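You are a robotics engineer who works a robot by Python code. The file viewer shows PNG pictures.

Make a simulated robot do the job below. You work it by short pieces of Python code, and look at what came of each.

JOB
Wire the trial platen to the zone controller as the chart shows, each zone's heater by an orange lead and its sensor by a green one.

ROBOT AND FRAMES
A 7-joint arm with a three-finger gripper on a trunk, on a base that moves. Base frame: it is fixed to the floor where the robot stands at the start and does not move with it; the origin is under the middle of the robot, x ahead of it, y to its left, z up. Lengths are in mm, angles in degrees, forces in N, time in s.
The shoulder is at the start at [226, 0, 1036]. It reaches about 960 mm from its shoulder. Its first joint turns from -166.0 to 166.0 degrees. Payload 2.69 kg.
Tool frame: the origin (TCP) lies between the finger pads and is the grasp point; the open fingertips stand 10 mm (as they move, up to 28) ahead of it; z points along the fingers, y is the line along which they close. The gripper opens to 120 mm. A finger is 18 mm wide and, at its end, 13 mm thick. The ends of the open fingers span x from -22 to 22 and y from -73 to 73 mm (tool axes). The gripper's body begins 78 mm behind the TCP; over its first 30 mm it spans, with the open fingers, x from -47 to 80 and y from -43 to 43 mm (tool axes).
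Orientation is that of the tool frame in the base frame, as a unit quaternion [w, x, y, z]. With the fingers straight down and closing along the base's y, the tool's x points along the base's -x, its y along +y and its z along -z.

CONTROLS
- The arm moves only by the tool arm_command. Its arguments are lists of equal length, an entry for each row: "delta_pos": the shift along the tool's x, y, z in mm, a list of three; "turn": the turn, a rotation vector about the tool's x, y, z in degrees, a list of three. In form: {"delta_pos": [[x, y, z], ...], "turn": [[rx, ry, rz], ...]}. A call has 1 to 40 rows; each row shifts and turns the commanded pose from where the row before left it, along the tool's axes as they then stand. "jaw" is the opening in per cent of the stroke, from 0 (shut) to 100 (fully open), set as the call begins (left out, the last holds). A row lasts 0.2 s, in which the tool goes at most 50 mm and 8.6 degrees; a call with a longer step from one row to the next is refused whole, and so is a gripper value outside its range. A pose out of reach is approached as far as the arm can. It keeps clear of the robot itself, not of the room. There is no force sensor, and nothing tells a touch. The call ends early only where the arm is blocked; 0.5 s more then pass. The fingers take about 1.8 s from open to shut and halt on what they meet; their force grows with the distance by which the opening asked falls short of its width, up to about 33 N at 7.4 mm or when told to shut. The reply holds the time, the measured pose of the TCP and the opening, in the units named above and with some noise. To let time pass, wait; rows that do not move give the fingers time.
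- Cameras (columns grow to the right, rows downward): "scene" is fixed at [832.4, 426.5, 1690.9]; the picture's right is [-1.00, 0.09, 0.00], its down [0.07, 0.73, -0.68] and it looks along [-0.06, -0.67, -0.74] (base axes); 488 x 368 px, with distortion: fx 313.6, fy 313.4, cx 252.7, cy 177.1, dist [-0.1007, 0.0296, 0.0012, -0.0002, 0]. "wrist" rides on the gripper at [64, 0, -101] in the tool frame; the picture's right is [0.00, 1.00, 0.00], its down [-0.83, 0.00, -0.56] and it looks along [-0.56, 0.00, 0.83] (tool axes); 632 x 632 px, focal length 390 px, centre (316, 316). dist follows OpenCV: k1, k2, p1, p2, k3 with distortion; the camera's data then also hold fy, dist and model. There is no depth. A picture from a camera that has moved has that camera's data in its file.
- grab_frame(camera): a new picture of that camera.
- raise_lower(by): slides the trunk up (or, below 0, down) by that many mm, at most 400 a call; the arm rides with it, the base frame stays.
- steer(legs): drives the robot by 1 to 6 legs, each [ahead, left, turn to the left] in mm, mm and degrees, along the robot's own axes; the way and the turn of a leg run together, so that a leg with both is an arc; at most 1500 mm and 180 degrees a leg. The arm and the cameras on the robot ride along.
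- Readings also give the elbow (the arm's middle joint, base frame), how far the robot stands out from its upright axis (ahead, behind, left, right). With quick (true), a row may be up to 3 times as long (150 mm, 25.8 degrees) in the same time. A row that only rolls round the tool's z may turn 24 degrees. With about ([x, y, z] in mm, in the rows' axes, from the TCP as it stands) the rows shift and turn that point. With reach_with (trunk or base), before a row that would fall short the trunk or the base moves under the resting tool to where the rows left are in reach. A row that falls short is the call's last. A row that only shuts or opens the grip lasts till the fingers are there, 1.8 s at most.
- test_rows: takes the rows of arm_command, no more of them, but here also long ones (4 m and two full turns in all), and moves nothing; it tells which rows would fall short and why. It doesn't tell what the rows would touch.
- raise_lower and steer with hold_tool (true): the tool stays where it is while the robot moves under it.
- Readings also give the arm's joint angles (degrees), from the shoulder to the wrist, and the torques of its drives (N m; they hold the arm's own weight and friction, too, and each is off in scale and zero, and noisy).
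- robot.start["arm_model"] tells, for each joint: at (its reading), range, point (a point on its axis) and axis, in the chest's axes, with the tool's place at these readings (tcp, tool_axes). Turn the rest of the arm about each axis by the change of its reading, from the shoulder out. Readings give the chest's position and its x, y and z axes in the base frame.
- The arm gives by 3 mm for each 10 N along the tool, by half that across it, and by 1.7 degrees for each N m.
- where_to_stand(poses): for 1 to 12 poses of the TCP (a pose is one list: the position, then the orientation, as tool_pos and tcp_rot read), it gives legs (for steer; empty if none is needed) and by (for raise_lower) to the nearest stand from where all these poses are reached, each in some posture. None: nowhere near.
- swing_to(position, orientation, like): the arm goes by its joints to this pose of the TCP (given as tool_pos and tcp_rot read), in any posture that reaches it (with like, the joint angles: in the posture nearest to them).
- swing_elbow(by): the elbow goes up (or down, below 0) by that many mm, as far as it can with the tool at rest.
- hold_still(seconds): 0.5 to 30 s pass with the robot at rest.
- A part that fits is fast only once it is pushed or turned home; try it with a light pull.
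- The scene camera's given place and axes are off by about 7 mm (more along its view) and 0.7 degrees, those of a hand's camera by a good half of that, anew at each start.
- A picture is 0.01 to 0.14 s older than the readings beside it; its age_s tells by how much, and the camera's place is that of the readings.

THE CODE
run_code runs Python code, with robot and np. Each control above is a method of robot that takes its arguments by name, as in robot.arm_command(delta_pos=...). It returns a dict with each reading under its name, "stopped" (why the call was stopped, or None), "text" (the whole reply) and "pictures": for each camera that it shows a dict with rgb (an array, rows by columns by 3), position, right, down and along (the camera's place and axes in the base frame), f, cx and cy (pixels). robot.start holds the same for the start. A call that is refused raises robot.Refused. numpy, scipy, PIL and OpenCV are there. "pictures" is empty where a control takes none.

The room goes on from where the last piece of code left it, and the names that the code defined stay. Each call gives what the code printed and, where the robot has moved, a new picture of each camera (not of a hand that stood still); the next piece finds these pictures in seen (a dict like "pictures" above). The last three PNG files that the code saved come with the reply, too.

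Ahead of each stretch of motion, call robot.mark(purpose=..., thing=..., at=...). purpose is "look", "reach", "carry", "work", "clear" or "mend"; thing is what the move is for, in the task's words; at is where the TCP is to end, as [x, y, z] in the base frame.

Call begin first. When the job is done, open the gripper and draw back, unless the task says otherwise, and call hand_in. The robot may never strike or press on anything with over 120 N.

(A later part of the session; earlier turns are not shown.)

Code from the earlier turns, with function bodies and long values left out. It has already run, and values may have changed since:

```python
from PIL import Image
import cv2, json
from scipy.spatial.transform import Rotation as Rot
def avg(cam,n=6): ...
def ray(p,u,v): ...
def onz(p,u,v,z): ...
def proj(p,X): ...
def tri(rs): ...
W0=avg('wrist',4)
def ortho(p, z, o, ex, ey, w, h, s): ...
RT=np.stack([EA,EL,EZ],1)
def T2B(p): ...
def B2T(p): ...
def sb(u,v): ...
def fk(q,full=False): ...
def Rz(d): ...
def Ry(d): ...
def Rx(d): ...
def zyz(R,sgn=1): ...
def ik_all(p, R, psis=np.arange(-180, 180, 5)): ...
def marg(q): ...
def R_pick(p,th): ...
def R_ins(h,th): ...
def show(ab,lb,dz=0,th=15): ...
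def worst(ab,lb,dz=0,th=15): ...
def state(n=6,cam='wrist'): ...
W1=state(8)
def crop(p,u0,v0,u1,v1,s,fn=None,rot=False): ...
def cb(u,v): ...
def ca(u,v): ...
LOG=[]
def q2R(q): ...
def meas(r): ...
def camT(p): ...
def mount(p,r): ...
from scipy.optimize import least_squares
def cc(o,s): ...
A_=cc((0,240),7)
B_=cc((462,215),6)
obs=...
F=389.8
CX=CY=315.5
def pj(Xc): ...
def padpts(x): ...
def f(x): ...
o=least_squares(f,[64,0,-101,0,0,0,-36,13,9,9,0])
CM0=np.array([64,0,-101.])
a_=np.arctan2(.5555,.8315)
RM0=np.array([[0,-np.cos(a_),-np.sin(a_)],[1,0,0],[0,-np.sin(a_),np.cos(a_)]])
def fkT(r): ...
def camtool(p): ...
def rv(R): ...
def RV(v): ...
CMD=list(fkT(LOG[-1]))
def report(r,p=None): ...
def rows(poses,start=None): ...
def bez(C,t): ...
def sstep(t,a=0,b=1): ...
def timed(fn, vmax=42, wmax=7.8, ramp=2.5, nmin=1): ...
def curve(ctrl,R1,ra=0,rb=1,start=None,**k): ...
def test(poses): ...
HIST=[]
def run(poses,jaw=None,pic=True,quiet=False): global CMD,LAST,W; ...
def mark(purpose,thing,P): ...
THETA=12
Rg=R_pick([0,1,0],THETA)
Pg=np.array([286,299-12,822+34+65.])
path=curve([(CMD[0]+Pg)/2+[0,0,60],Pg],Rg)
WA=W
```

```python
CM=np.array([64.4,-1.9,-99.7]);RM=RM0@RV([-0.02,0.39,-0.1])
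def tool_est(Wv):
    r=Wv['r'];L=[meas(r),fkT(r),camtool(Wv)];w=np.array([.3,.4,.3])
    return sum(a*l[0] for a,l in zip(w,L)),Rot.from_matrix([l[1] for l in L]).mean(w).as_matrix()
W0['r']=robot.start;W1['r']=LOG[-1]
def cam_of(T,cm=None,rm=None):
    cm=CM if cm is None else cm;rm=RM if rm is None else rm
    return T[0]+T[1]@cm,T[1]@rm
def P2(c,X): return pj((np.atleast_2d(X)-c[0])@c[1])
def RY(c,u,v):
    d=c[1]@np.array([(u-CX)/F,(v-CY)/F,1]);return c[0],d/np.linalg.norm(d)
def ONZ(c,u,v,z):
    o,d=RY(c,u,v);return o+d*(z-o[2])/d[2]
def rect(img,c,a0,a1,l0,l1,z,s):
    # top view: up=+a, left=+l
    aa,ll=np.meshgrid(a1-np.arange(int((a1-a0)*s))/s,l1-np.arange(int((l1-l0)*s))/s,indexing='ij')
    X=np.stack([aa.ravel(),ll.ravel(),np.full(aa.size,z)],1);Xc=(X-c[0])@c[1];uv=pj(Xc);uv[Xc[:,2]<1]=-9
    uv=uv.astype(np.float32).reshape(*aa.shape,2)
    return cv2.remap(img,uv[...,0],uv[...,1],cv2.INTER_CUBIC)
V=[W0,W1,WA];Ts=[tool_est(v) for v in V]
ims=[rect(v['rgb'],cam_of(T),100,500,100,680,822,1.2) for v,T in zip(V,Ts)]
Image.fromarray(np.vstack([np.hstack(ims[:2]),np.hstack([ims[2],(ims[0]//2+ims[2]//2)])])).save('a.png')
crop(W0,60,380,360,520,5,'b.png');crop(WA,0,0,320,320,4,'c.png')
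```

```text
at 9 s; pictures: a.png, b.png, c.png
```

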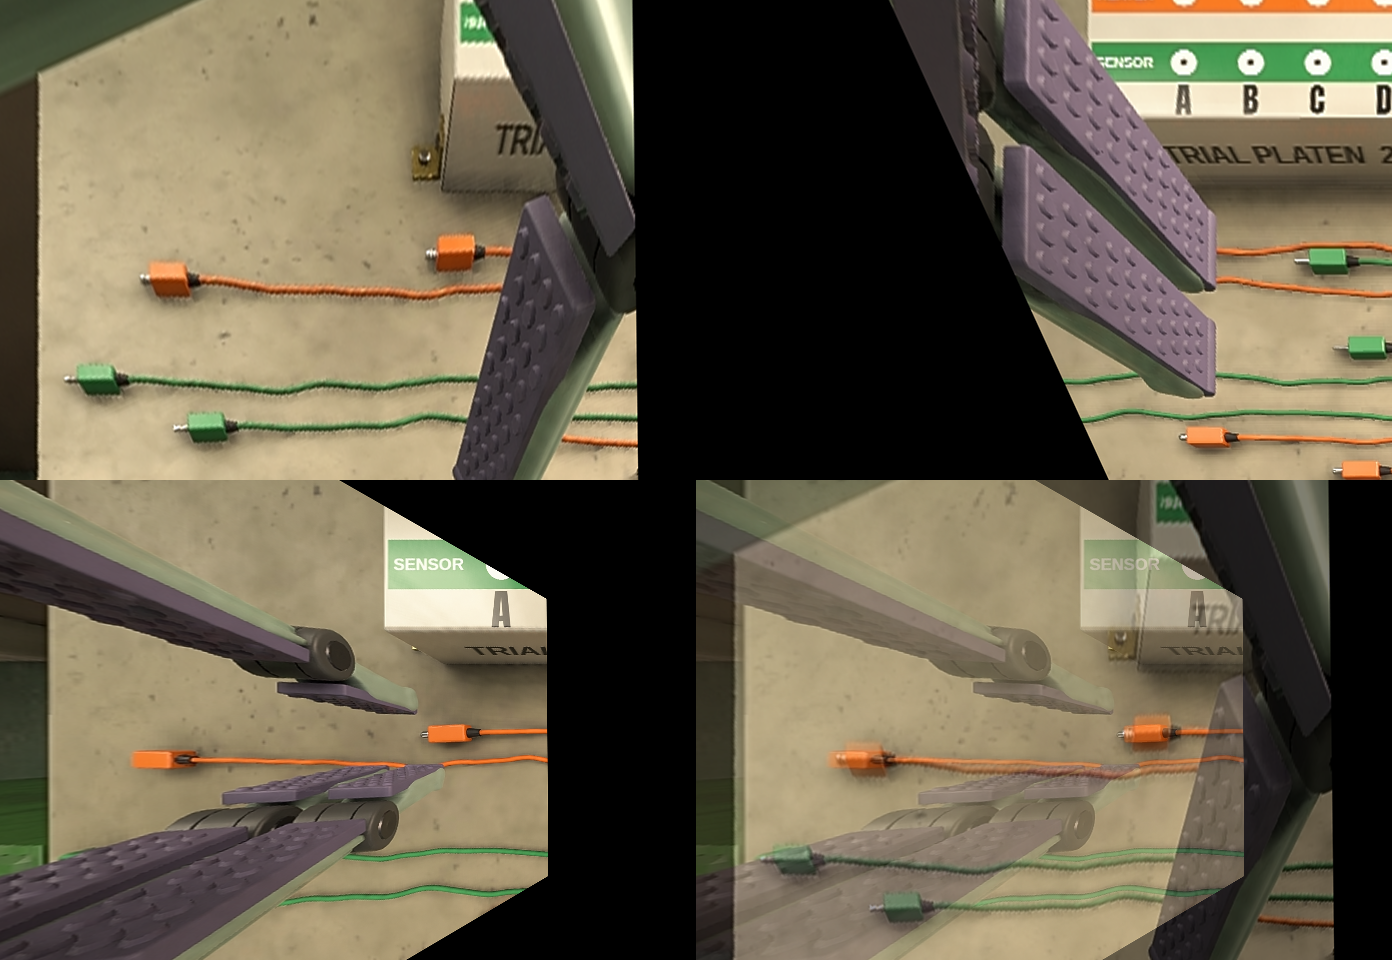

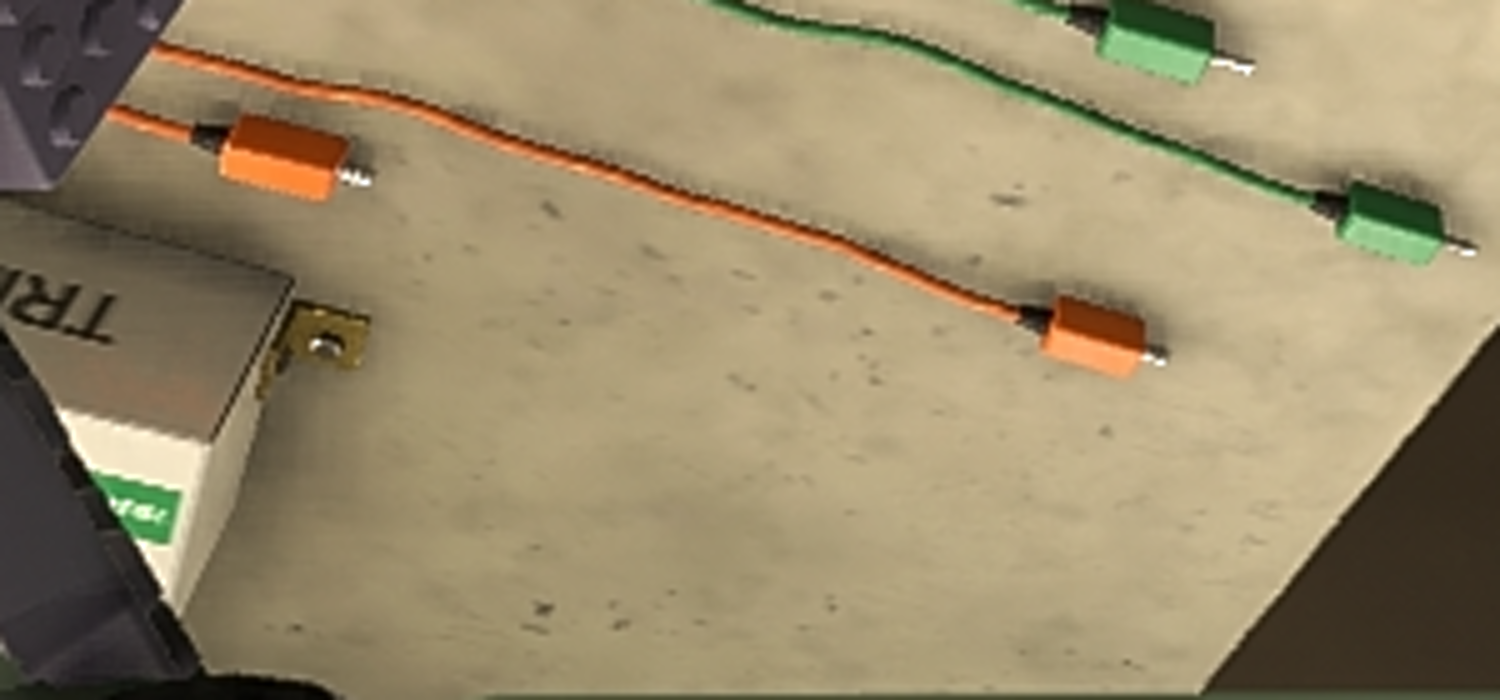

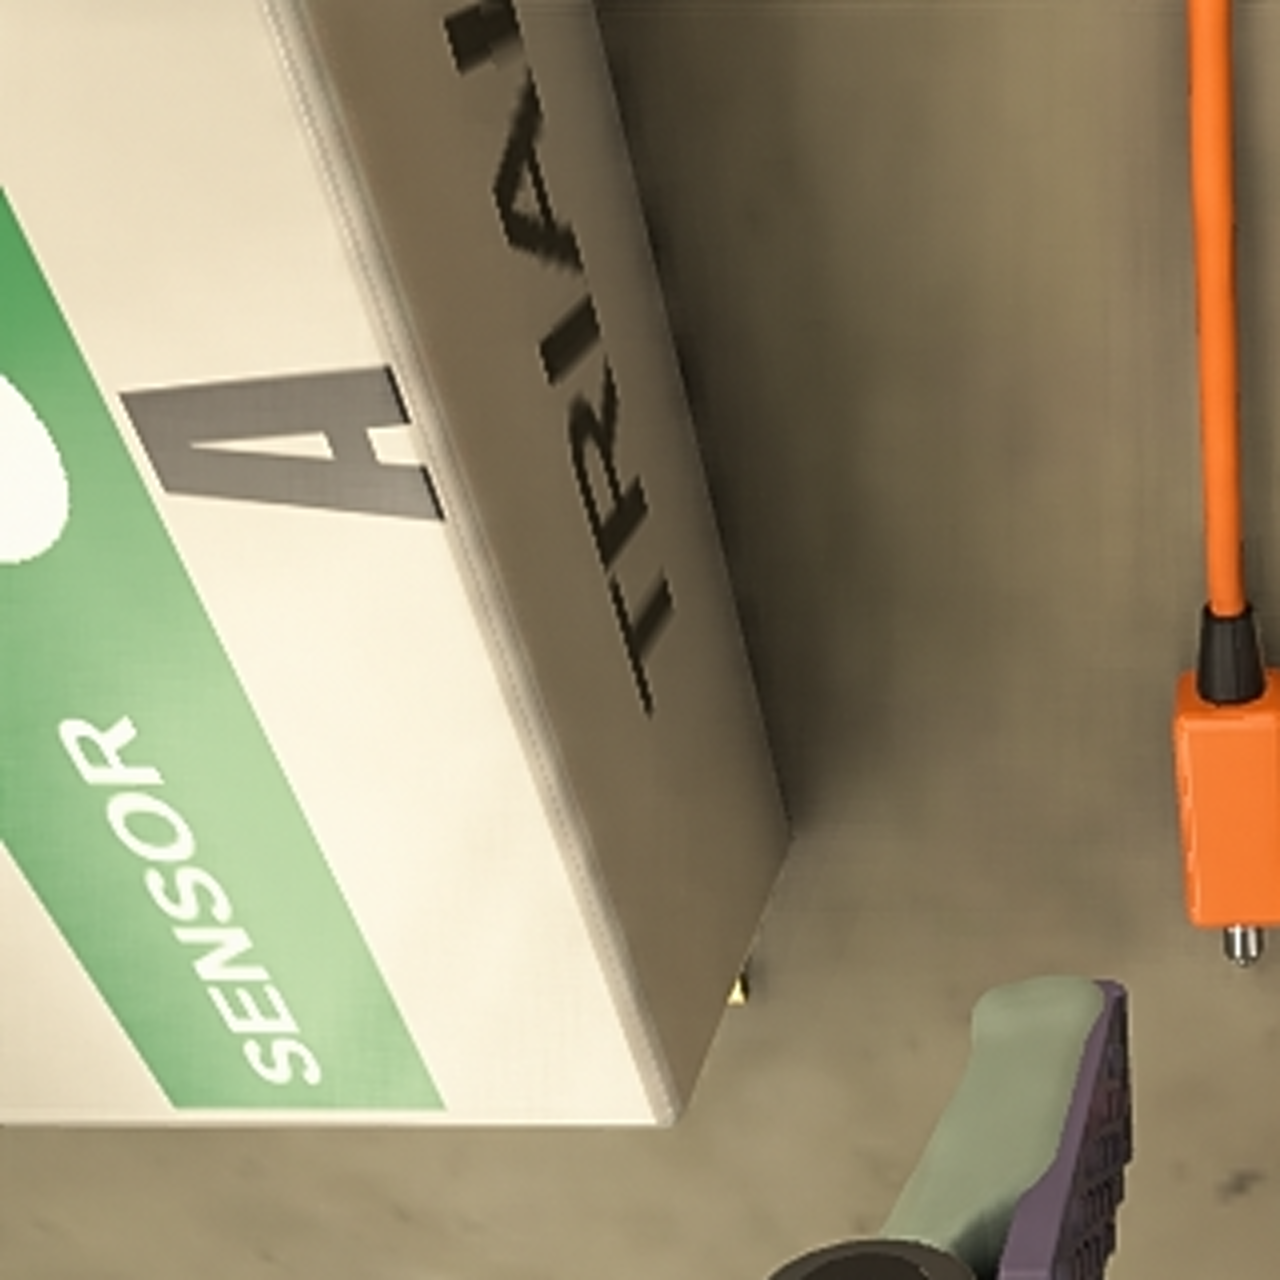

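```python
def tablemask(img):
    im=cv2.GaussianBlur(img,(0,0),0.8).astype(float);R,G,B=im[...,0],im[...,1],im[...,2]
    m=(R/(G+1)>1.03)&(R/(G+1)<1.22)&(B/(G+1)<0.87)&(B/(G+1)>0.6)&(G>70)
    m[515:]=False
    return cv2.erode(m.astype(np.uint8),np.ones((5,5)))*255
def match(vi,vj,ci,cj,z,box,s=1.5,hw=14,sr=14,mask=tablemask,thr=0.72,sig=(1.5,6),excl=None):
    a0,a1,l0,l1=box;I=[];M=[]
    for v,c in((vi,ci),(vj,cj)):
        g=np.log(rect(v['rgb'],c,*box,z,s).astype(np.float32).mean(2)+10)
        m=(rect(mask(v['rgb']),c,*box,z,s)>200).astype(np.float32)
        I.append((cv2.GaussianBlur(g*m,(0,0),sig[0])/(cv2.GaussianBlur(m,(0,0),sig[0])+1e-3)-cv2.GaussianBlur(g*m,(0,0),sig[1])/(cv2.GaussianBlur(m,(0,0),sig[1])+1e-3))*m);M.append(m)
    mm=cv2.erode((M[0]*M[1]).astype(np.uint8),np.ones((hw+1,hw+1)));b=hw+sr+1;mm[:b]=0;mm[-b:]=0;mm[:,:b]=0;mm[:,-b:]=0
    pts=cv2.goodFeaturesToTrack(I[0],80,0.02,12,mask=mm,blockSize=7);out=[]
    if pts is None: return out
    for x,y in pts[:,0].astype(int):
        X=np.array([a1-y/s,l1-x/s,z])
        if excl and excl(X): continue
        t=I[0][y-hw:y+hw+1,x-hw:x+hw+1];w=I[1][y-hw-sr:y+hw+sr+1,x-hw-sr:x+hw+sr+1]
        n=cv2.matchTemplate(w,t,cv2.TM_CCOEFF_NORMED);iy,ix=np.unravel_index(n.argmax(),n.shape)
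        if n.max()<thr or min(iy,ix)==0 or max(iy,ix)==2*sr: continue
        dx=ix-sr+.5*(n[iy,ix-1]-n[iy,ix+1])/(n[iy,ix-1]-2*n[iy,ix]+n[iy,ix+1]);dy=iy-sr+.5*(n[iy-1,ix]-n[iy+1,ix])/(n[iy-1,ix]-2*n[iy,ix]+n[iy+1,ix])
        Y=X-[dy/s,dx/s,0];out.append((P2(ci,X)[0],P2(cj,Y)[0],X,Y-X,n.max()))
    return out
Cs=[cam_of(T) for T in Ts]
onbox=lambda X:X[0]>335 and X[1]<345
m02=match(W0,WA,Cs[0],Cs[2],819,(60,560,100,660),excl=onbox)
m01=match(W0,W1,Cs[0],Cs[1],819,(0,560,0,500),excl=onbox)
m12=match(W1,WA,Cs[1],Cs[2],819,(60,560,100,660),excl=onbox)
for nm,m in(('02',m02),('01',m01),('12',m12)):
    print(nm)
    for k in m: print(k[2],k[3],round(float(k[4]),2))
allm=lambda im:np.full(im.shape[:2],255,np.uint8)
Image.fromarray(np.hstack([rect(v['rgb'],c,340,420,200,330,872,4) for v,c in zip(V,Cs)])).save('a.png')
```

```text
02
[486.   421.33 819.  ] [ 5.74 -0.32  0.  ] 0.96
[251.33 494.67 819.  ] [ 5.66 -1.24  0.  ] 0.81
[297.33 475.33 819.  ] [ 5.67 -0.96  0.  ] 0.96
[490.67 445.33 819.  ] [ 6.16 -0.51  0.  ] 0.96
[280.67 372.67 819.  ] [ 5.4  -0.03  0.  ] 0.98
[320.   485.33 819.  ] [ 5.72 -1.16  0.  ] 0.95
[502.67 416.   819.  ] [ 5.88 -0.04  0.  ] 0.92
[446. 512. 819.] [ 6.33 -1.14  0.  ] 0.93
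[314.   560.67 819.  ] [ 6.23 -1.79  0.  ] 0.97
[502.67 424.67 819.  ] [ 5.89 -0.07  0.  ] 0.94
[286.67 458.   819.  ] [ 5.72 -0.7   0.  ] 0.97
[460. 458. 819.] [ 5.84 -0.77  0.  ] 0.81
[202.67 318.   819.  ] [5.17 0.62 0.  ] 0.96
[171.33 302.   819.  ] [5.75 0.46 0.  ] 0.9
[474. 472. 819.] [ 6.16 -0.62  0.  ] 0.89
[478.67 441.33 819.  ] [ 6.35 -0.63  0.  ] 0.96
[288.   403.33 819.  ] [ 5.8  -0.18  0.  ] 0.98
[452.67 409.33 819.  ] [ 5.74 -0.28  0.  ] 0.91
[462.67 505.33 819.  ] [ 5.86 -0.89  0.  ] 0.92
[288.   495.33 819.  ] [ 6.05 -1.16  0.  ] 0.94
[288.   430.67 819.  ] [ 5.76 -0.62  0.  ] 0.96
[302. 442. 819.] [ 5.69 -0.75  0.  ] 0.94
[310.   477.33 819.  ] [ 5.85 -1.03  0.  ] 0.94
[210.67 318.67 819.  ] [5.32 0.63 0.  ] 0.98
[298.67 416.   819.  ] [ 5.58 -0.38  0.  ] 0.95
[110.67 386.   819.  ] [ 6.17 -0.09  0.  ] 0.97
[350.67 606.67 819.  ] [ 6.16 -2.31  0.  ] 0.96
[346. 626. 819.] [ 6.13 -3.01  0.  ] 0.93
[320.   472.67 819.  ] [ 6.   -0.86  0.  ] 0.96
[340.67 606.67 819.  ] [ 6.22 -2.46  0.  ] 0.94
[327.33 506.67 819.  ] [ 6.43 -1.38  0.  ] 0.93
01
[118.67 182.   819.  ] [ 3.59 -2.96  0.  ] 0.86
[100.67 328.67 819.  ] [ 3.4  -2.62  0.  ] 0.97
[ 93.33 312.   819.  ] [ 3.36 -2.72  0.  ] 0.95
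[ 32.67 188.   819.  ] [ 2.79 -2.65  0.  ] 0.96
[101.33 314.67 819.  ] [ 3.41 -2.77  0.  ] 0.95
[ 27.33 216.67 819.  ] [ 2.47 -2.72  0.  ] 0.83
[110.67 182.67 819.  ] [ 2.82 -2.99  0.  ] 0.91
[ 44.67 207.33 819.  ] [ 3.46 -2.5   0.  ] 0.79
12
[168.   359.33 819.  ] [0.44 2.78 0.  ] 0.78
[225.33 230.   819.  ] [0.7  4.59 0.  ] 0.9
[131.33 334.67 819.  ] [1.98 3.23 0.  ] 0.95
[175.33 228.67 819.  ] [1.48 6.   0.  ] 0.79
[210.   230.67 819.  ] [1.64 4.28 0.  ] 0.93
[130.67 306.67 819.  ] [2.53 2.41 0.  ] 0.88
[138.67 314.   819.  ] [1.5  2.35 0.  ] 0.79
[119.33 327.33 819.  ] [2.1  3.18 0.  ] 0.86
[252.67 230.67 819.  ] [3.3 4.6 0. ] 0.74
[142. 302. 819.] [0.09 3.24 0.  ] 0.76
[176.67 237.33 819.  ] [1.39 3.63 0.  ] 0.74
[170. 346. 819.] [1.39 4.08 0.  ] 0.75
[132.67 342.67 819.  ] [1.87 3.29 0.  ] 0.87
[243.33 237.33 819.  ] [2.6  8.25 0.  ] 0.72
[139.33 336.   819.  ] [1.77 2.43 0.  ] 0.82
[141.33 322.67 819.  ] [1.16 3.91 0.  ] 0.89
[130.   325.33 819.  ] [2.3  3.92 0.  ] 0.88
[114.   334.67 819.  ] [3.11 3.12 0.  ] 0.79
at 9 s; pictures: a.png
```

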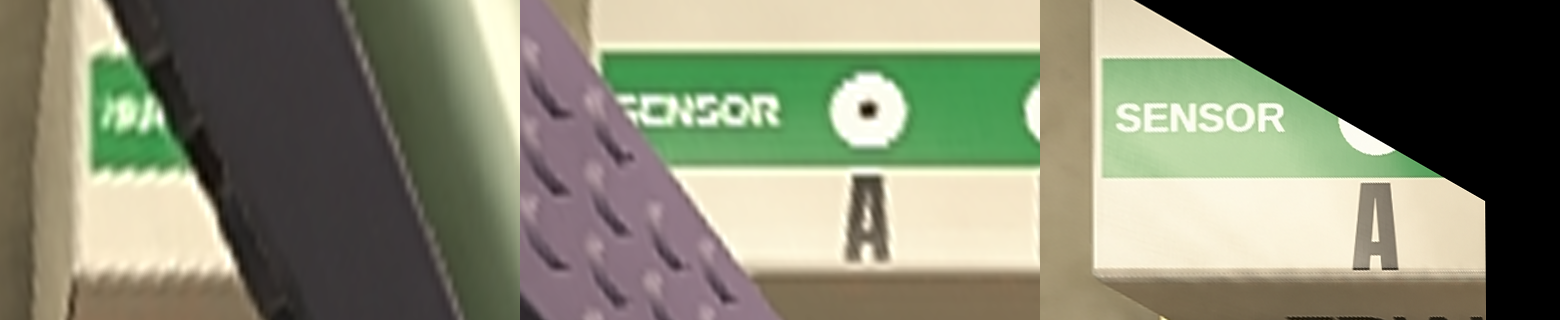

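```python
def rp(k,x,y): return P2(Cs[k],[420-y/4,330-x/4,872])[0]
MATCH=[(0,2,m[0],m[1],0) for m in m02]+[(0,1,m[0],m[1],0) for m in m01]+[(1,2,m[0],m[1],0) for m in m12 if m[4]>.84]
MATCH+=[(1,2,rp(1,347,219),rp(2,335,227),1),(1,2,rp(1,260,110),rp(2,245,118),1),(0,2,rp(0,91,55),rp(2,62,58),1),(0,2,rp(0,91,170),rp(2,62,177),1)]
def bundle(V,MATCH):
    Ts=[tool_est(v) for v in V]
    def un(x):
        cm=x[:3];rm=RM0@RV(x[3:6]);d=x[13:].reshape(-1,6)
        return cm,rm,[cam_of((T[0]+e[:3],RV(e[3:])@T[1]),cm,rm) for T,e in zip(Ts,d)],d
    def f(x):
        cm,rm,C,d=un(x);res=[(pj((padpts(x)-cm)@rm)-obs).ravel()/0.6,x[3:6]/0.4,[x[10]/1.5],(d[:,:3]/0.6).ravel(),(d[:,3:]/0.1).ravel()]
        for i,j,a,b,pl in MATCH:
            z=x[11+pl];X=(ONZ(C[i],*a,z)+ONZ(C[j],*b,z))/2
            res.append((P2(C[i],X)[0]-a)/.3);res.append((P2(C[j],X)[0]-b)/.3)
        return np.concatenate(res)
    o=least_squares(f,np.r_[64.4,-1.9,-99.7,0,0,0,-35,12.7,8.4,8.3,-1.4,819,870,np.zeros(6*len(V))],loss='soft_l1',f_scale=2)
    sd=np.sqrt(np.diag(np.linalg.inv(o.jac.T@o.jac)));print(o.x[:13],'\n',sd[:13],'\n',o.x[13:].reshape(-1,6),'rms',o.fun.std())
    return o,un(o.x)
o,(cm,rm,CB,dd)=bundle(V,MATCH)
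```

```text
[ 64.83  -2.08 -98.94  -0.2    0.56  -0.28 -34.39  12.68   8.41   8.25  -1.72 816.13 876.14] 
 [0.11 0.2  0.27 0.06 0.08 0.05 0.23 0.07 0.1  0.07 0.13 0.65 0.61] 
 [[-0.42 -0.17  0.23  0.01 -0.04 -0.04]
 [ 0.01  1.29 -0.34  0.04  0.02  0.09]
 [ 0.41 -0.89  0.1   0.04  0.04 -0.02]] rms 0.574387410520349
at 9 s; pictures: none, as the robot has not moved
```

```python
CM,RM=cm.copy(),rm.copy();ZT=816.1;ZB=876.1
def tool_on(u,v,axis,val):
    o,d=RY((CM,RM),u,v);return o+d*(val-o[axis])/d[axis]
c5=cc((196,120),5)
print('A tip',tool_on(*c5(809,460),0,21.1),'S tip',tool_on(*c5(428,630),0,8.4),'B tip',tool_on(*c5(786,793),0,-4.3),'A low',tool_on(*c5(792,688),0,4.3))
print('A base',tool_on(*c5(932,775),0,21),'S base',tool_on(*c5(332,988),0,8.3))
from scipy.ndimage import map_coordinates
from scipy.spatial import ConvexHull
SPH=np.array([[np.sqrt(1-z*z)*np.cos(2.39996*i),np.sqrt(1-z*z)*np.sin(2.39996*i),z] for i,z in enumerate(np.linspace(-.99,.99,120))])
SG=np.array([[i,j,k] for i in(-1,1) for j in(-1,1) for k in(-1,1)],float)
DIM=np.array([30.,14,14,1.3])
def body(dim): return (SG[:,None]*(dim[:3]/2-dim[3])+SPH[None]*dim[3]).reshape(-1,3)
# plug frame: origin body centre, x toward pin, z = face that was up on the table
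def chroma(img,col):
    im=img.astype(np.float32);s=im.sum(2)+60
    return (im[...,0]-im[...,1])/s if col=='O' else (im[...,1]-im[...,0])/s
def hull_samples(uv,step=1.5):
    H=uv[ConvexHull(uv).vertices];E=np.roll(H,-1,0)-H;L=np.linalg.norm(E,axis=1);c=np.r_[0,np.cumsum(L)]
    t=np.arange(0,c[-1],step);i=np.searchsorted(c,t,'right')-1
    return H[i]+E[i]*((t-c[i])/L[i])[:,None],np.stack([E[i,1],-E[i,0]],1)/L[i][:,None]
def edges(img,col,c,P,R,dim,rng):
    uv=P2(c,P+body(dim)@R.T);S,N=hull_samples(uv);ch=chroma(img,col);t=np.arange(-rng-1,rng+1.01,.25)
    keep=np.ones(len(S),bool);sc=F/((P-c[0])@c[1][:,2])
    for x0,x1,rad in((-dim[0]/2,-dim[0]/2-14,5),(dim[0]/2,dim[0]/2+11,3.4)):
        a,b=P2(c,[P+R[:,0]*x0,P+R[:,0]*x1]);u=np.clip((S-a)@(b-a)/((b-a)@(b-a)),0,1)
        front=((c[0]-P-R[:,0]*x0)@R[:,0])*np.sign(x0)>-15
        if front: keep&=np.linalg.norm(S-a-u[:,None]*(b-a),axis=1)>rad*sc+.5
    Q=S[:,None]+N[:,None]*t[None,:,None];pr=map_coordinates(ch,[Q[...,1],Q[...,0]],order=1,mode='nearest')
    g=pr[:,:-8]-pr[:,8:];tt=t[4:-4];out=[];on=[]
    for k in np.where(keep)[0]:
        j=g[k].argmax()
        if g[k,j]<(.06 if col=='O' else .035) or j in(0,len(tt)-1): continue
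        w=np.clip(g[k]-.6*g[k,j],0,None)*(abs(tt-tt[j])<1.5);out.append(S[k]+N[k]*(w@tt/w.sum()));on.append(N[k])
    return np.array(out),np.array(on)
def sil_res(c,P,R,dim,E,N):
    uv=P2(c,P+body(dim)@R.T);eq=ConvexHull(uv).equations
    return (E@eq[:,:2].T+eq[:,2]).max(1)
def tpose(x,dim=None):
    dim=DIM if dim is None else dim
    return np.array([x[0],x[1],ZT+dim[2]/2]),Rz(x[2])
def blob(img,col,c,guess,rad=30):
    uv=P2(c,guess)[0];sc=F/((guess-c[0])@c[1][:,2]);m=(chroma(img,col)>(.14 if col=='O' else .04)).astype(np.uint8)
    k=max(3,int(8*sc));m=cv2.morphologyEx(m,cv2.MORPH_OPEN,cv2.getStructuringElement(cv2.MORPH_ELLIPSE,(k,k)))
    n,lab,st,ce=cv2.connectedComponentsWithStats(m);d=np.linalg.norm(ce[1:]-uv,axis=1)
    return ce[1+d.argmin()] if n>1 and d.min()<rad*sc else uv
def fit_table(img,col,c,x0,useblob=True):
    x=np.array(x0,float)
    if useblob: x[:2]=ONZ(c,*blob(img,col,c,tpose(x)[0]),ZT+7)[:2]
    for rng in (7,4,2.5,2):
        E,N=edges(img,col,c,*tpose(x),DIM,rng)
        o=least_squares(lambda x:sil_res(c,*tpose(x),DIM,E,N),x,loss='cauchy',f_scale=max(.5,rng/4),diff_step=None);x=o.x
    return x,E,N,o.fun
def overlay(img,c,P,R,E=None,s=8,pad=45,dim=None,pin=10):
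    dim=DIM if dim is None else dim
    uv=P2(c,P+body(dim)@R.T);m=uv.mean(0).astype(int);u0,v0=np.clip(m-pad,0,632-2*pad)
    im=cv2.resize(img[v0:v0+2*pad,u0:u0+2*pad],None,fx=s,fy=s,interpolation=cv2.INTER_CUBIC);T=lambda p:((np.array(p)-[u0,v0]+.5)*s-.5).round().astype(np.int32)
    cv2.polylines(im,[T(uv[ConvexHull(uv).vertices])],True,(0,0,255),1)
    for x in(dim[0]/2+pin,dim[0]/2,-dim[0]/2,-dim[0]/2-10): cv2.drawMarker(im,tuple(map(int,T(P2(c,P+R[:,0]*x)[0]))),(0,255,255),cv2.MARKER_CROSS,10,1)
    if E is not None:
        for e in E: cv2.circle(im,tuple(map(int,T(e))),1,(255,255,255),-1)
    return im
items=[(2,'O',[286,299,90]),(1,'O',[45,118,90]),(1,'O',[107,124,90]),(1,'O',[133,252,90]),(1,'G',[75,-212,-90]),(1,'G',[172,-205,-90]),(1,'G',[184,-110,-90]),(1,'G',[208,120,90]),(0,'O',[286,299,90]),(0,'O',[262,540,90]),(0,'G',[47,500,90]),(0,'G',[140,506,90])]
fits=[fit_table(V[k]['rgb'],col,CB[k],x) for k,col,x in items]
def f(y):
    return np.concatenate([sil_res(CB[k],*tpose(y[5+3*i:8+3*i],y[:4]),y[:4],fits[i][1],fits[i][2])-y[4] for i,(k,col,x) in enumerate(items)])
o=least_squares(f,np.r_[DIM,0,np.concatenate([a[0] for a in fits])],loss='soft_l1',f_scale=.4);print(o.x[:5],o.x[5:].reshape(-1,3),o.fun.std())
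Image.fromarray(overlay(WA['rgb'],CB[2],*tpose(o.x[5:8],o.x[:4]),fits[0][1],dim=o.x[:4],s=10,pad=55)).save('a.png')
Image.fromarray(np.hstack([overlay(W1['rgb'],CB[1],*tpose(o.x[5+3*i:8+3*i],o.x[:4]),fits[i][1],dim=o.x[:4],s=10,pad=36) for i in(1,4)])).save('b.png')
```

```text
A tip [21.1  13.01 28.24] S tip [  8.4  -12.95  28.96] B tip [-4.3  13.11 28.67] A low [ 4.3  12.98 28.53]
A base [ 21.    14.7  -16.15] S base [  8.3  -14.87 -15.85]
[31.27 14.93 15.58  3.24 -0.54] [[ 289.05  303.05   92.24]
 [  45.48  121.12   90.48]
 [ 107.95  127.5    90.43]
 [ 135.49  254.42   88.68]
 [  78.3  -205.46  -87.14]
 [ 175.   -199.2   -84.04]
 [ 186.26 -108.86  -88.51]
 [ 209.57  122.63   89.47]
 [ 288.83  303.23   94.47]
 [ 266.8   540.71   88.9 ]
 [  52.25  501.73   92.44]
 [ 143.51  508.5    92.  ]] 0.41089387941399114
at 9 s; pictures: a.png, b.png
```

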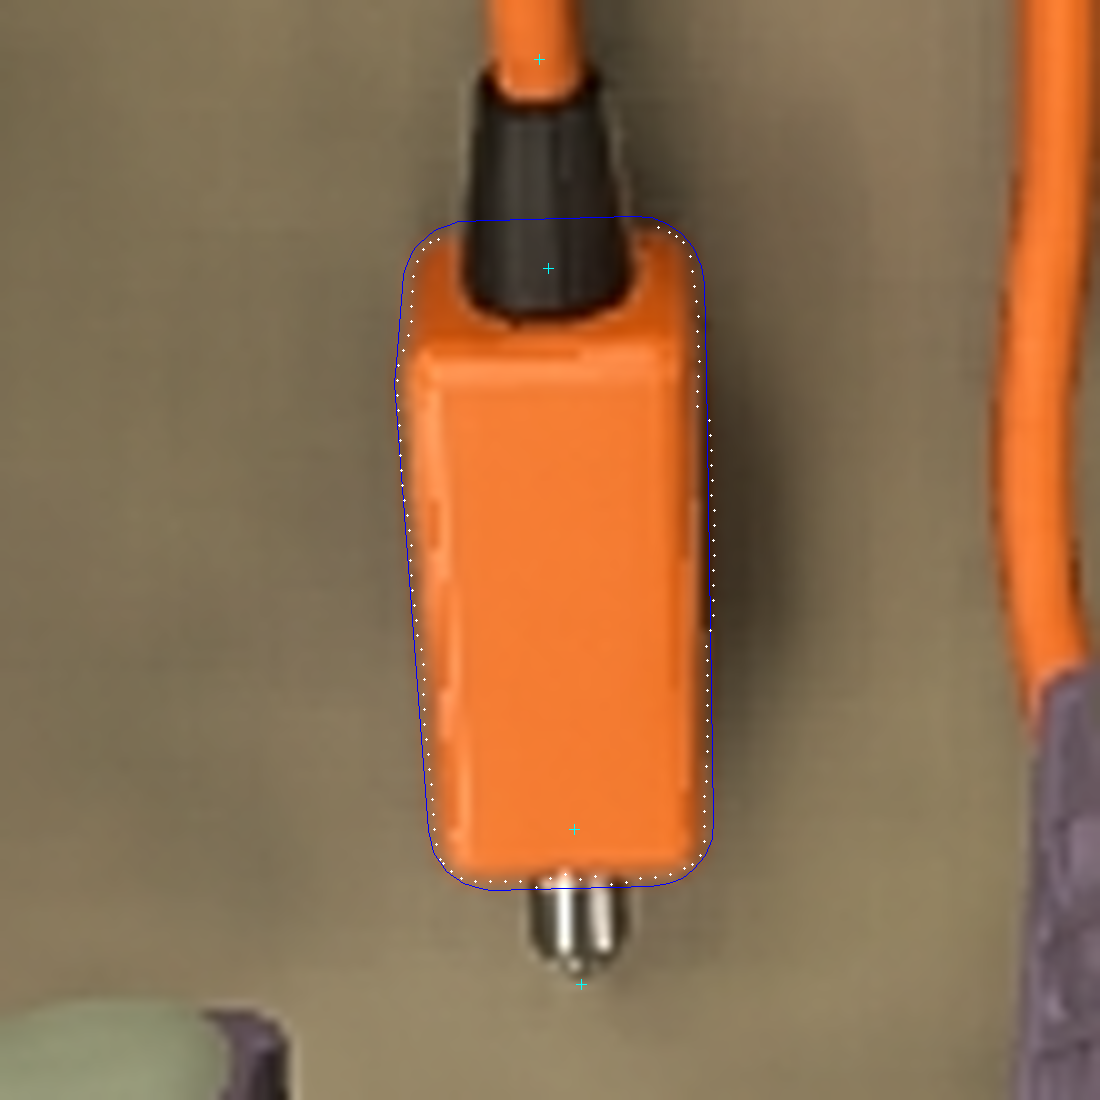

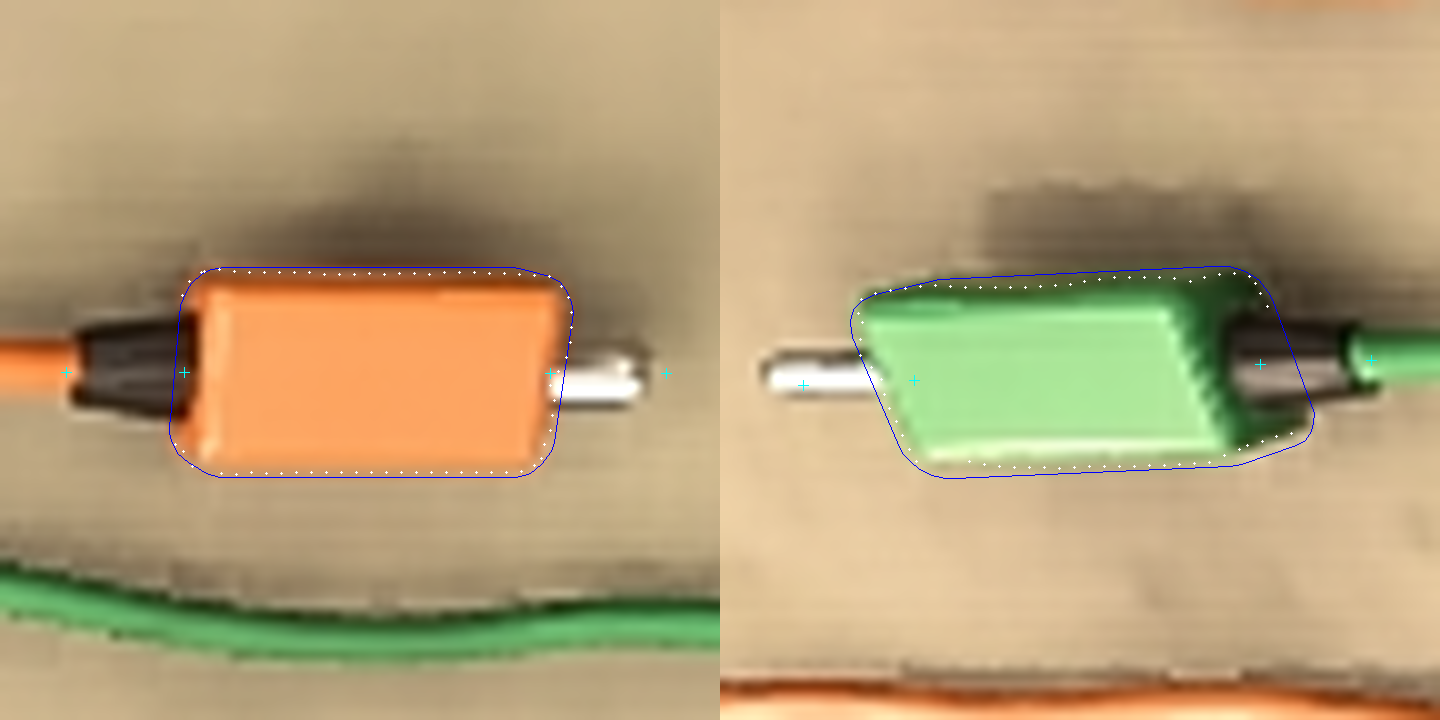

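```python
def lchroma(img,col):
    im=img.astype(np.float32)
    return (im[...,0]-1.13*im[...,1])/400 if col=='O' else (1.1*im[...,1]-im[...,0])/400
def edges(img,col,c,P,R,dim,rng):
    uv=P2(c,P+body(dim)@R.T);S,N=hull_samples(uv);ch=lchroma(img,col);t=np.arange(-rng-1,rng+1.01,.25)
    keep=np.ones(len(S),bool);sc=F/((P-c[0])@c[1][:,2])
    for x0,x1,rad in((-dim[0]/2,-dim[0]/2-14,5),(dim[0]/2,dim[0]/2+11,3.2)):
        a,b=P2(c,[P+R[:,0]*x0,P+R[:,0]*x1]);u=np.clip((S-a)@(b-a)/((b-a)@(b-a)),0,1)
        front=((c[0]-P-R[:,0]*x0)@R[:,0])*np.sign(x0)>-15
        if front: keep&=np.linalg.norm(S-a-u[:,None]*(b-a),axis=1)>rad*sc+.5
    Q=S[:,None]+N[:,None]*t[None,:,None];pr=map_coordinates(ch,[Q[...,1],Q[...,0]],order=1,mode='nearest')
    g=pr[:,:-8]-pr[:,8:];tt=t[4:-4];out=[];on=[]
    for k in np.where(keep)[0]:
        j=g[k].argmax()
        if g[k,j]<(.05 if col=='O' else .035) or j in(0,len(tt)-1): continue
        w=np.clip(g[k]-.6*g[k,j],0,None)*(abs(tt-tt[j])<1.5);out.append(S[k]+N[k]*(w@tt/w.sum()));on.append(N[k])
    return np.array(out),np.array(on)
fits=[fit_table(V[k]['rgb'],col,CB[k],x) for k,col,x in items]
def f(y):
    return np.concatenate([sil_res(CB[k],*tpose(y[5+3*i:8+3*i],y[:4]),y[:4],fits[i][1],fits[i][2])-y[4] for i,(k,col,x) in enumerate(items)])
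o=least_squares(f,np.r_[DIM,0,np.concatenate([a[0] for a in fits])],loss='soft_l1',f_scale=.4);print(o.x[:5],o.x[5:].reshape(-1,3),o.fun.std())
Image.fromarray(overlay(WA['rgb'],CB[2],*tpose(o.x[5:8],o.x[:4]),fits[0][1],dim=o.x[:4],s=10,pad=55)).save('a.png')
c10=cc((360,70),10)
print('orange',ONZ(CB[1],*c10(790,237),ZT+7),ONZ(CB[1],*c10(213,228),ZT+7),ONZ(CB[1],*c10(740,205),ZT+7),ONZ(CB[1],*c10(740,268),ZT+7))
c7=cc((0,110),7)
print('green',ONZ(CB[1],*c7(49,151),ZT+7),ONZ(CB[1],*c7(475,135),ZT+7),ONZ(CB[1],*c7(100,133),ZT+7),ONZ(CB[1],*c7(100,167),ZT+7), ONZ(CB[1],*c7(1013,940),ZT+7))
print('WA pin',ONZ(CB[2],*c5(574,609),ZT+7),ONZ(CB[2],*c5(549,580),ZT+7),ONZ(CB[2],*c5(600,580),ZT+7))
```

```text
[30.62 14.26 14.72  2.56 -0.32] [[ 289.15  303.2    92.32]
 [  45.56  121.11   90.43]
 [ 107.92  127.33   90.69]
 [ 135.17  254.38   89.87]
 [  78.47 -205.61  -86.34]
 [ 174.29 -188.06  -88.36]
 [ 186.23 -108.79  -88.45]
 [ 209.76  122.43   89.84]
 [ 289.05  303.28   93.15]
 [ 267.14  540.55   89.34]
 [  52.57  501.37   92.46]
 [ 143.91  508.22   92.38]] 0.27602154747405233
orange [ 45.64 145.62 823.1 ] [ 45.48  96.13 823.1 ] [ 43.31 140.91 823.1 ] [ 48.   141.76 823.1 ]
green [  79.02 -235.13  823.1 ] [  76.62 -180.36  823.1 ] [  76.86 -227.77  823.1 ] [  80.84 -229.44  823.1 ] [ 186.19 -137.8   823.1 ]
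WA pin [288.18 328.89 823.1 ] [290.93 325.08 823.1 ] [285.33 325.02 823.1 ]
at 9 s; pictures: a.png
```

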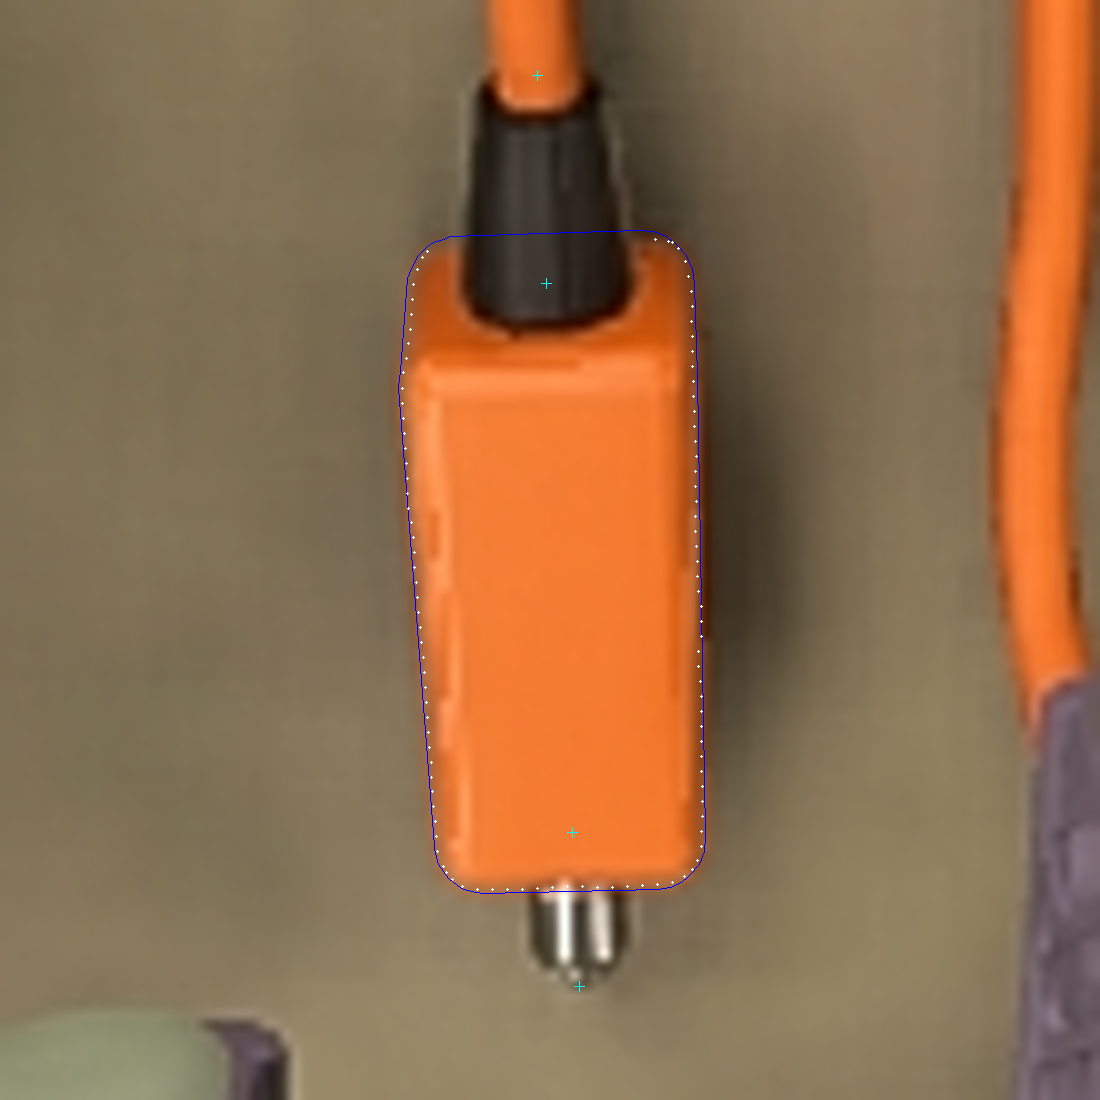

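```python
DIM=np.array([30.,14,14,2.0]);TIPZ=28.5
def grasp_off(th,clear=1.2,back=0.7):
    t=np.radians(th);p=np.array([-np.cos(t),0,np.sin(t)]);up=np.array([-np.sin(t),0,-np.cos(t)])
    return np.array([0,0,TIPZ])+(22*np.cos(t)+back-15)*p+(7-clear-22*np.sin(t))*up, np.stack([p,np.cross(up,p),up],1)
def tool_of(c): R=c[1]@RM.T;return c[0]-R@CM,R
def to_cmd(Tnow,Ttgt):
    return CMD[0]+Ttgt[0]-Tnow[0], Ttgt[1]@Tnow[1].T@CMD[1]
x,E,N,res=fit_table(WA['rgb'],'O',CB[2],[289,303,92]);print(x)
Pp,Rp=tpose(x);Rg=R_pick(Rp[:,0],THETA);Pg=Pp-Rg@grasp_off(THETA)[0]-Rg[:,1]*0.7
Tn=tool_of(CB[2]);Pc,Rc=to_cmd(Tn,(Pg,Rg));print(Tn[0],Pg,Pc)
mark('reach','orange lead',Pg)
run(curve([Pc+[0,0,35],Pc],Rc,0,.6,vmax=20,ramp=2),jaw=17.5)
WB=W;Tb=tool_est(W);cB=cam_of(Tb)
x2,E,N,res=fit_table(W['rgb'],'O',cB,x);print(x2,res.std(),Tb[0]-Pg)
Image.fromarray(overlay(W['rgb'],cB,*tpose(x2),E,s=6,pad=90)).save('a.png')
```

```text
[289.15 303.53  92.37]
[285.04 285.45 920.19] [290.39 290.42 849.75] [291.35 291.98 850.56]
t 10.4 stop None w 21.3 cmd [291.35 291.98 850.56] q [-69.0, 101.0, 95.9, 82.6, 90.0, 88.8, 74.6] chestz 1037.2
   pos [-0.15 -1.35  2.14] [ 0.38 -0.16 -0.  ] | fk [ 0.01 -0.41  1.91] [ 0.21 -0.15 -0.18] | cam [ 0.03 -1.17  1.42] [ 0.24 -0.29  0.02]
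[289.13 303.44  92.25] 0.11868329782073601 [0.93 0.63 2.65]
at 10 s; pictures: scene, wrist, a.png
```

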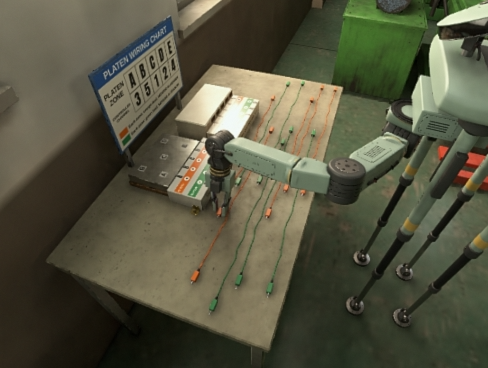

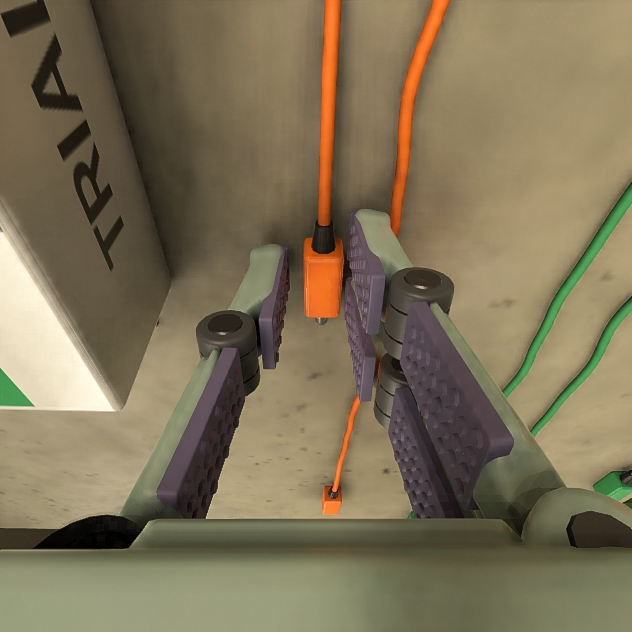

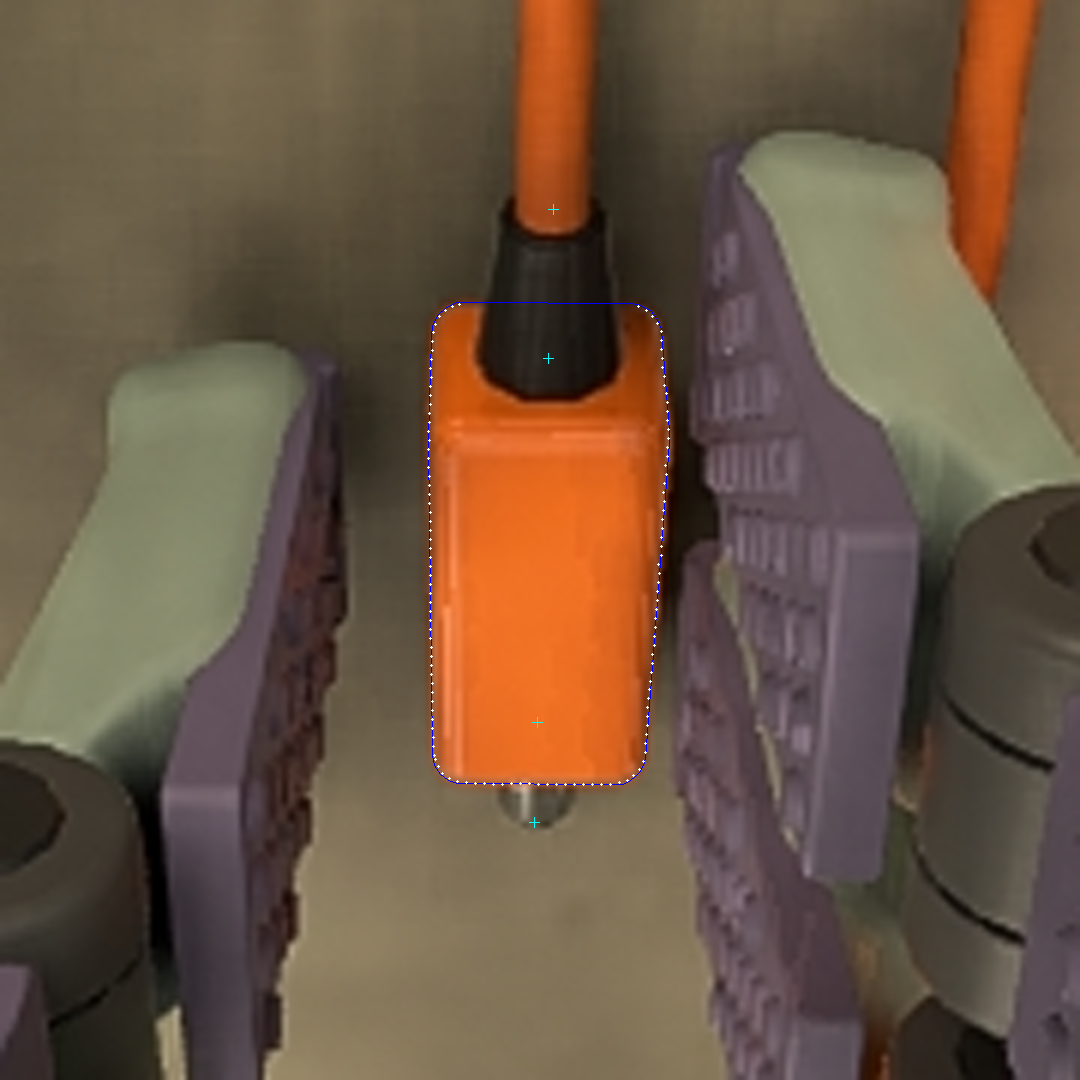

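```python
def Jv(r):
    p,R,ps,ax=fk(np.array(r['joint angles']),True);return np.cross(ax,p-ps).T/1000
for h in HIST: print(h[0]['joint torques'],Jv(h[0])[2])
for uv in [(405,120),(401,180),(397,215),(396,230)]:
    X=ONZ(cB,*uv,ZT+2);print('cable in tool',(X-Tb[0])@Tb[1])
for xx in (22,4): print('tip corner z above table',(Tb[0]+Tb[1]@[xx,10,TIPZ])[2]-ZT)
r=robot.hold_still(seconds=0.5);report(r);print(r['joint torques'])
```

```text
[-0.17, 18.58, -10.21, -2.14, 0.43, 0.15, -0.01] [ 0.    0.47 -0.36 -0.09  0.05  0.01  0.  ]
[0.88, 16.66, -8.96, -1.37, 0.1, 0.07, 0.01] [ 0.    0.49 -0.36 -0.08  0.05  0.01  0.  ]
cable in tool [49.23 24.3  24.43]
cable in tool [31.51 26.21 28.25]
cable in tool [19.09 26.98 30.92]
cable in tool [13.2  27.6  32.19]
tip corner z above table 3.7855177138242198
tip corner z above table 7.574793639080099
t 10.9 stop None w 21.3 cmd [291.35 291.98 850.56] q [-69.0, 101.0, 95.9, 82.6, 90.0, 88.9, 74.6] chestz 1037.1
   pos [-0.06 -1.31  2.04] [ 0.37 -0.14 -0.16] | fk [-0.28 -0.2   1.74] [ 0.23 -0.05 -0.16]
[0.58, 16.56, -8.92, -1.23, -0.04, 0.06, -0.01]
at 11 s; pictures: scene, wrist
```

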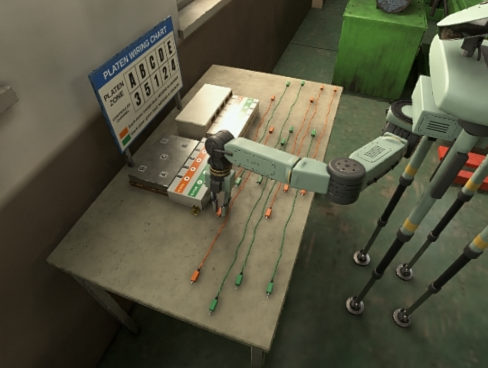

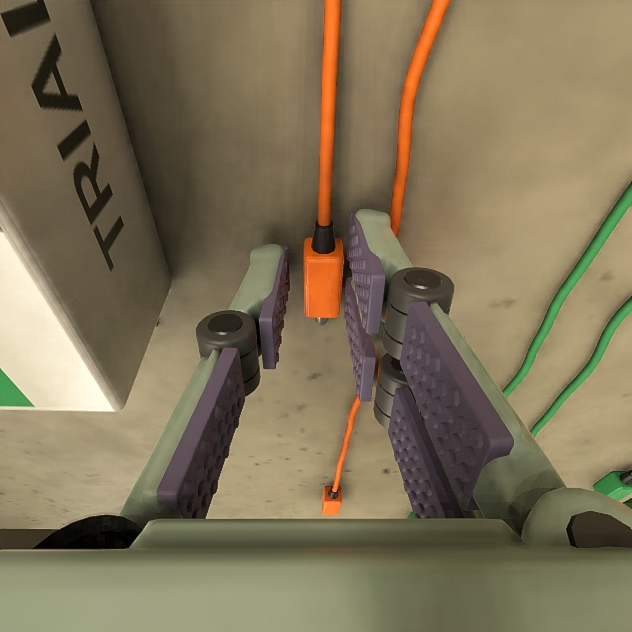

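```python
def padpts(x):
    zb,xm,wt,wb,dy=x[6:11];P=[]
    for xc,y in((0,-1),(xm,1),(-xm,1)):
        P+=[[xc+wt,y*59.9,9.5],[xc-wt,y*59.9,9.5],[xc+wb,y*(59.9-dy),zb],[xc-wb,y*(59.9-dy),zb]]
    return np.array(P)
def addmatch(i,j,C,z,box,**k):
    m=match(V[i],V[j],C[i],C[j],z,box,excl=onbox,**k);m=[a for a in m if a[4]>.85];print(i,j,len(m),np.median([a[3] for a in m],0) if m else '')
    return [(i,j,a[0],a[1],0) for a in m]
V=[W0,W1,WA,WB];C4=list(CB)+[cB]
MATCH+=addmatch(2,3,C4,ZT,(100,500,150,660),s=2.5,hw=20,sr=10,sig=(2,8))+addmatch(0,3,C4,ZT,(60,560,100,660))
o,(cm,rm,CB,dd)=bundle(V,MATCH)
CM,RM=cm.copy(),rm.copy();ZT,ZB=o.x[11:13]
print('A tip',tool_on(*c5(809,460),0,o.x[7]+o.x[8]),'S tip',tool_on(*c5(428,630),0,o.x[8]),'B tip',tool_on(*c5(786,793),0,o.x[8]-o.x[7]))
Tb=tool_of(CB[3]);x2,E,N,res=fit_table(WB['rgb'],'O',CB[3],x);Pp,Rp=tpose(x2)
print(x2,res.std(),res.mean(),'plug in tool',(Pp-Tb[0])@Tb[1],Tb[1].T@Rp[:,0],grasp_off(12)[0])
print('tip corner',(Tb[0]+Tb[1]@[22,10,28.5])[2]-ZT)
```

```text
2 3 38 [-0.03 -0.22  0.  ]
0 3 30 [-0.   -0.22  0.  ]
[  66.6    -1.94 -102.23   -0.23    0.48   -0.24  -35.99   13.01    8.63    8.47   -1.82  818.53  878.68] 
 [0.16 0.18 0.17 0.05 0.07 0.04 0.17 0.07 0.1  0.07 0.14 0.47 0.46] 
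 [[-0.16 -0.21  0.08  0.06 -0.02 -0.05]
 [ 0.11  0.06 -0.13 -0.    0.    0.02]
 [ 0.24 -0.34  0.15  0.01  0.05 -0.02]
 [-0.18  0.52 -0.09 -0.    0.05 -0.01]] rms 0.40222827211310375
A tip [21.64 13.38 28.25] S tip [  8.63 -13.27  28.98] B tip [-4.38 13.44 28.6 ]
[289.04 301.98  92.12] 0.09928337670274029 -0.054884227365068324 plug in tool [-4.6   1.7  28.38] [-0.98 -0.    0.21] [-7.32  0.   28.8 ]
tip corner 1.2772181357962609
at 11 s; pictures: none, as the robot has not moved
```

```python
mark('reach','orange lead',Tb[0]+[-1,-2.7,0.4])
tgt=CMD[0]+[0,0,3.0]-2.7*Rp[:,0]+1.0*Tb[1][:,1]
run([(CMD[0]+[0,0,2.5]-1.0*Rp[:,0],CMD[1]),(tgt,CMD[1])])
WC=W;Tc=tool_est(W);x3,E,N,res=fit_table(W['rgb'],'O',cam_of(Tc),x2);Pp,Rp=tpose(x3)
print(x3,'plug in tool',(Pp-Tc[0])@Tc[1],LAST['joint torques'])
G0=((Pp-Tc[0])@Tc[1],Tc[1].T@Rp)
if abs(G0[0][0]+7.3)<1.2:
    run([tuple(CMD)],jaw=0);print(LAST['joint torques'])
    WD=W
    Image.fromarray(np.hstack([crop(w,246,190,396,370,5) for w in(WC,WD)])).save('a.png')
```

```text
t 11.6 stop None w 21.3 cmd [290.45 289.24 853.56] q [-69.1, 101.2, 95.8, 83.0, 89.9, 88.9, 74.3] chestz 1037.0
   pos [ 1.31  0.87 -0.76] [ 0.37 -0.14 -0.16] | fk [0.41 0.91 0.13] [ 0.27 -0.14 -0.17] | cam [-0.62  1.43  1.32] [ 0.3  -0.07  0.02]
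[289.26 303.1   92.24] plug in tool [-6.6   1.08 30.33] [0.21, 19.2, -10.57, -1.66, 0.39, 0.22, -0.11]
t 12.6 stop None w 14.0 cmd [290.45 289.24 853.56] q [-69.2, 101.2, 95.8, 83.1, 89.8, 88.9, 74.2] chestz 1037.0
   pos [ 0.99  0.62 -0.76] [ 0.37 -0.14 -0.16] | fk [-0.3   0.71 -0.15] [ 0.18 -0.12 -0.06] | cam [-0.94  1.17  1.32] [ 0.29 -0.07  0.02]
[0.13, 18.72, -10.57, -1.63, 0.37, 0.3, -0.04]
at 13 s; pictures: scene, wrist, a.png
```

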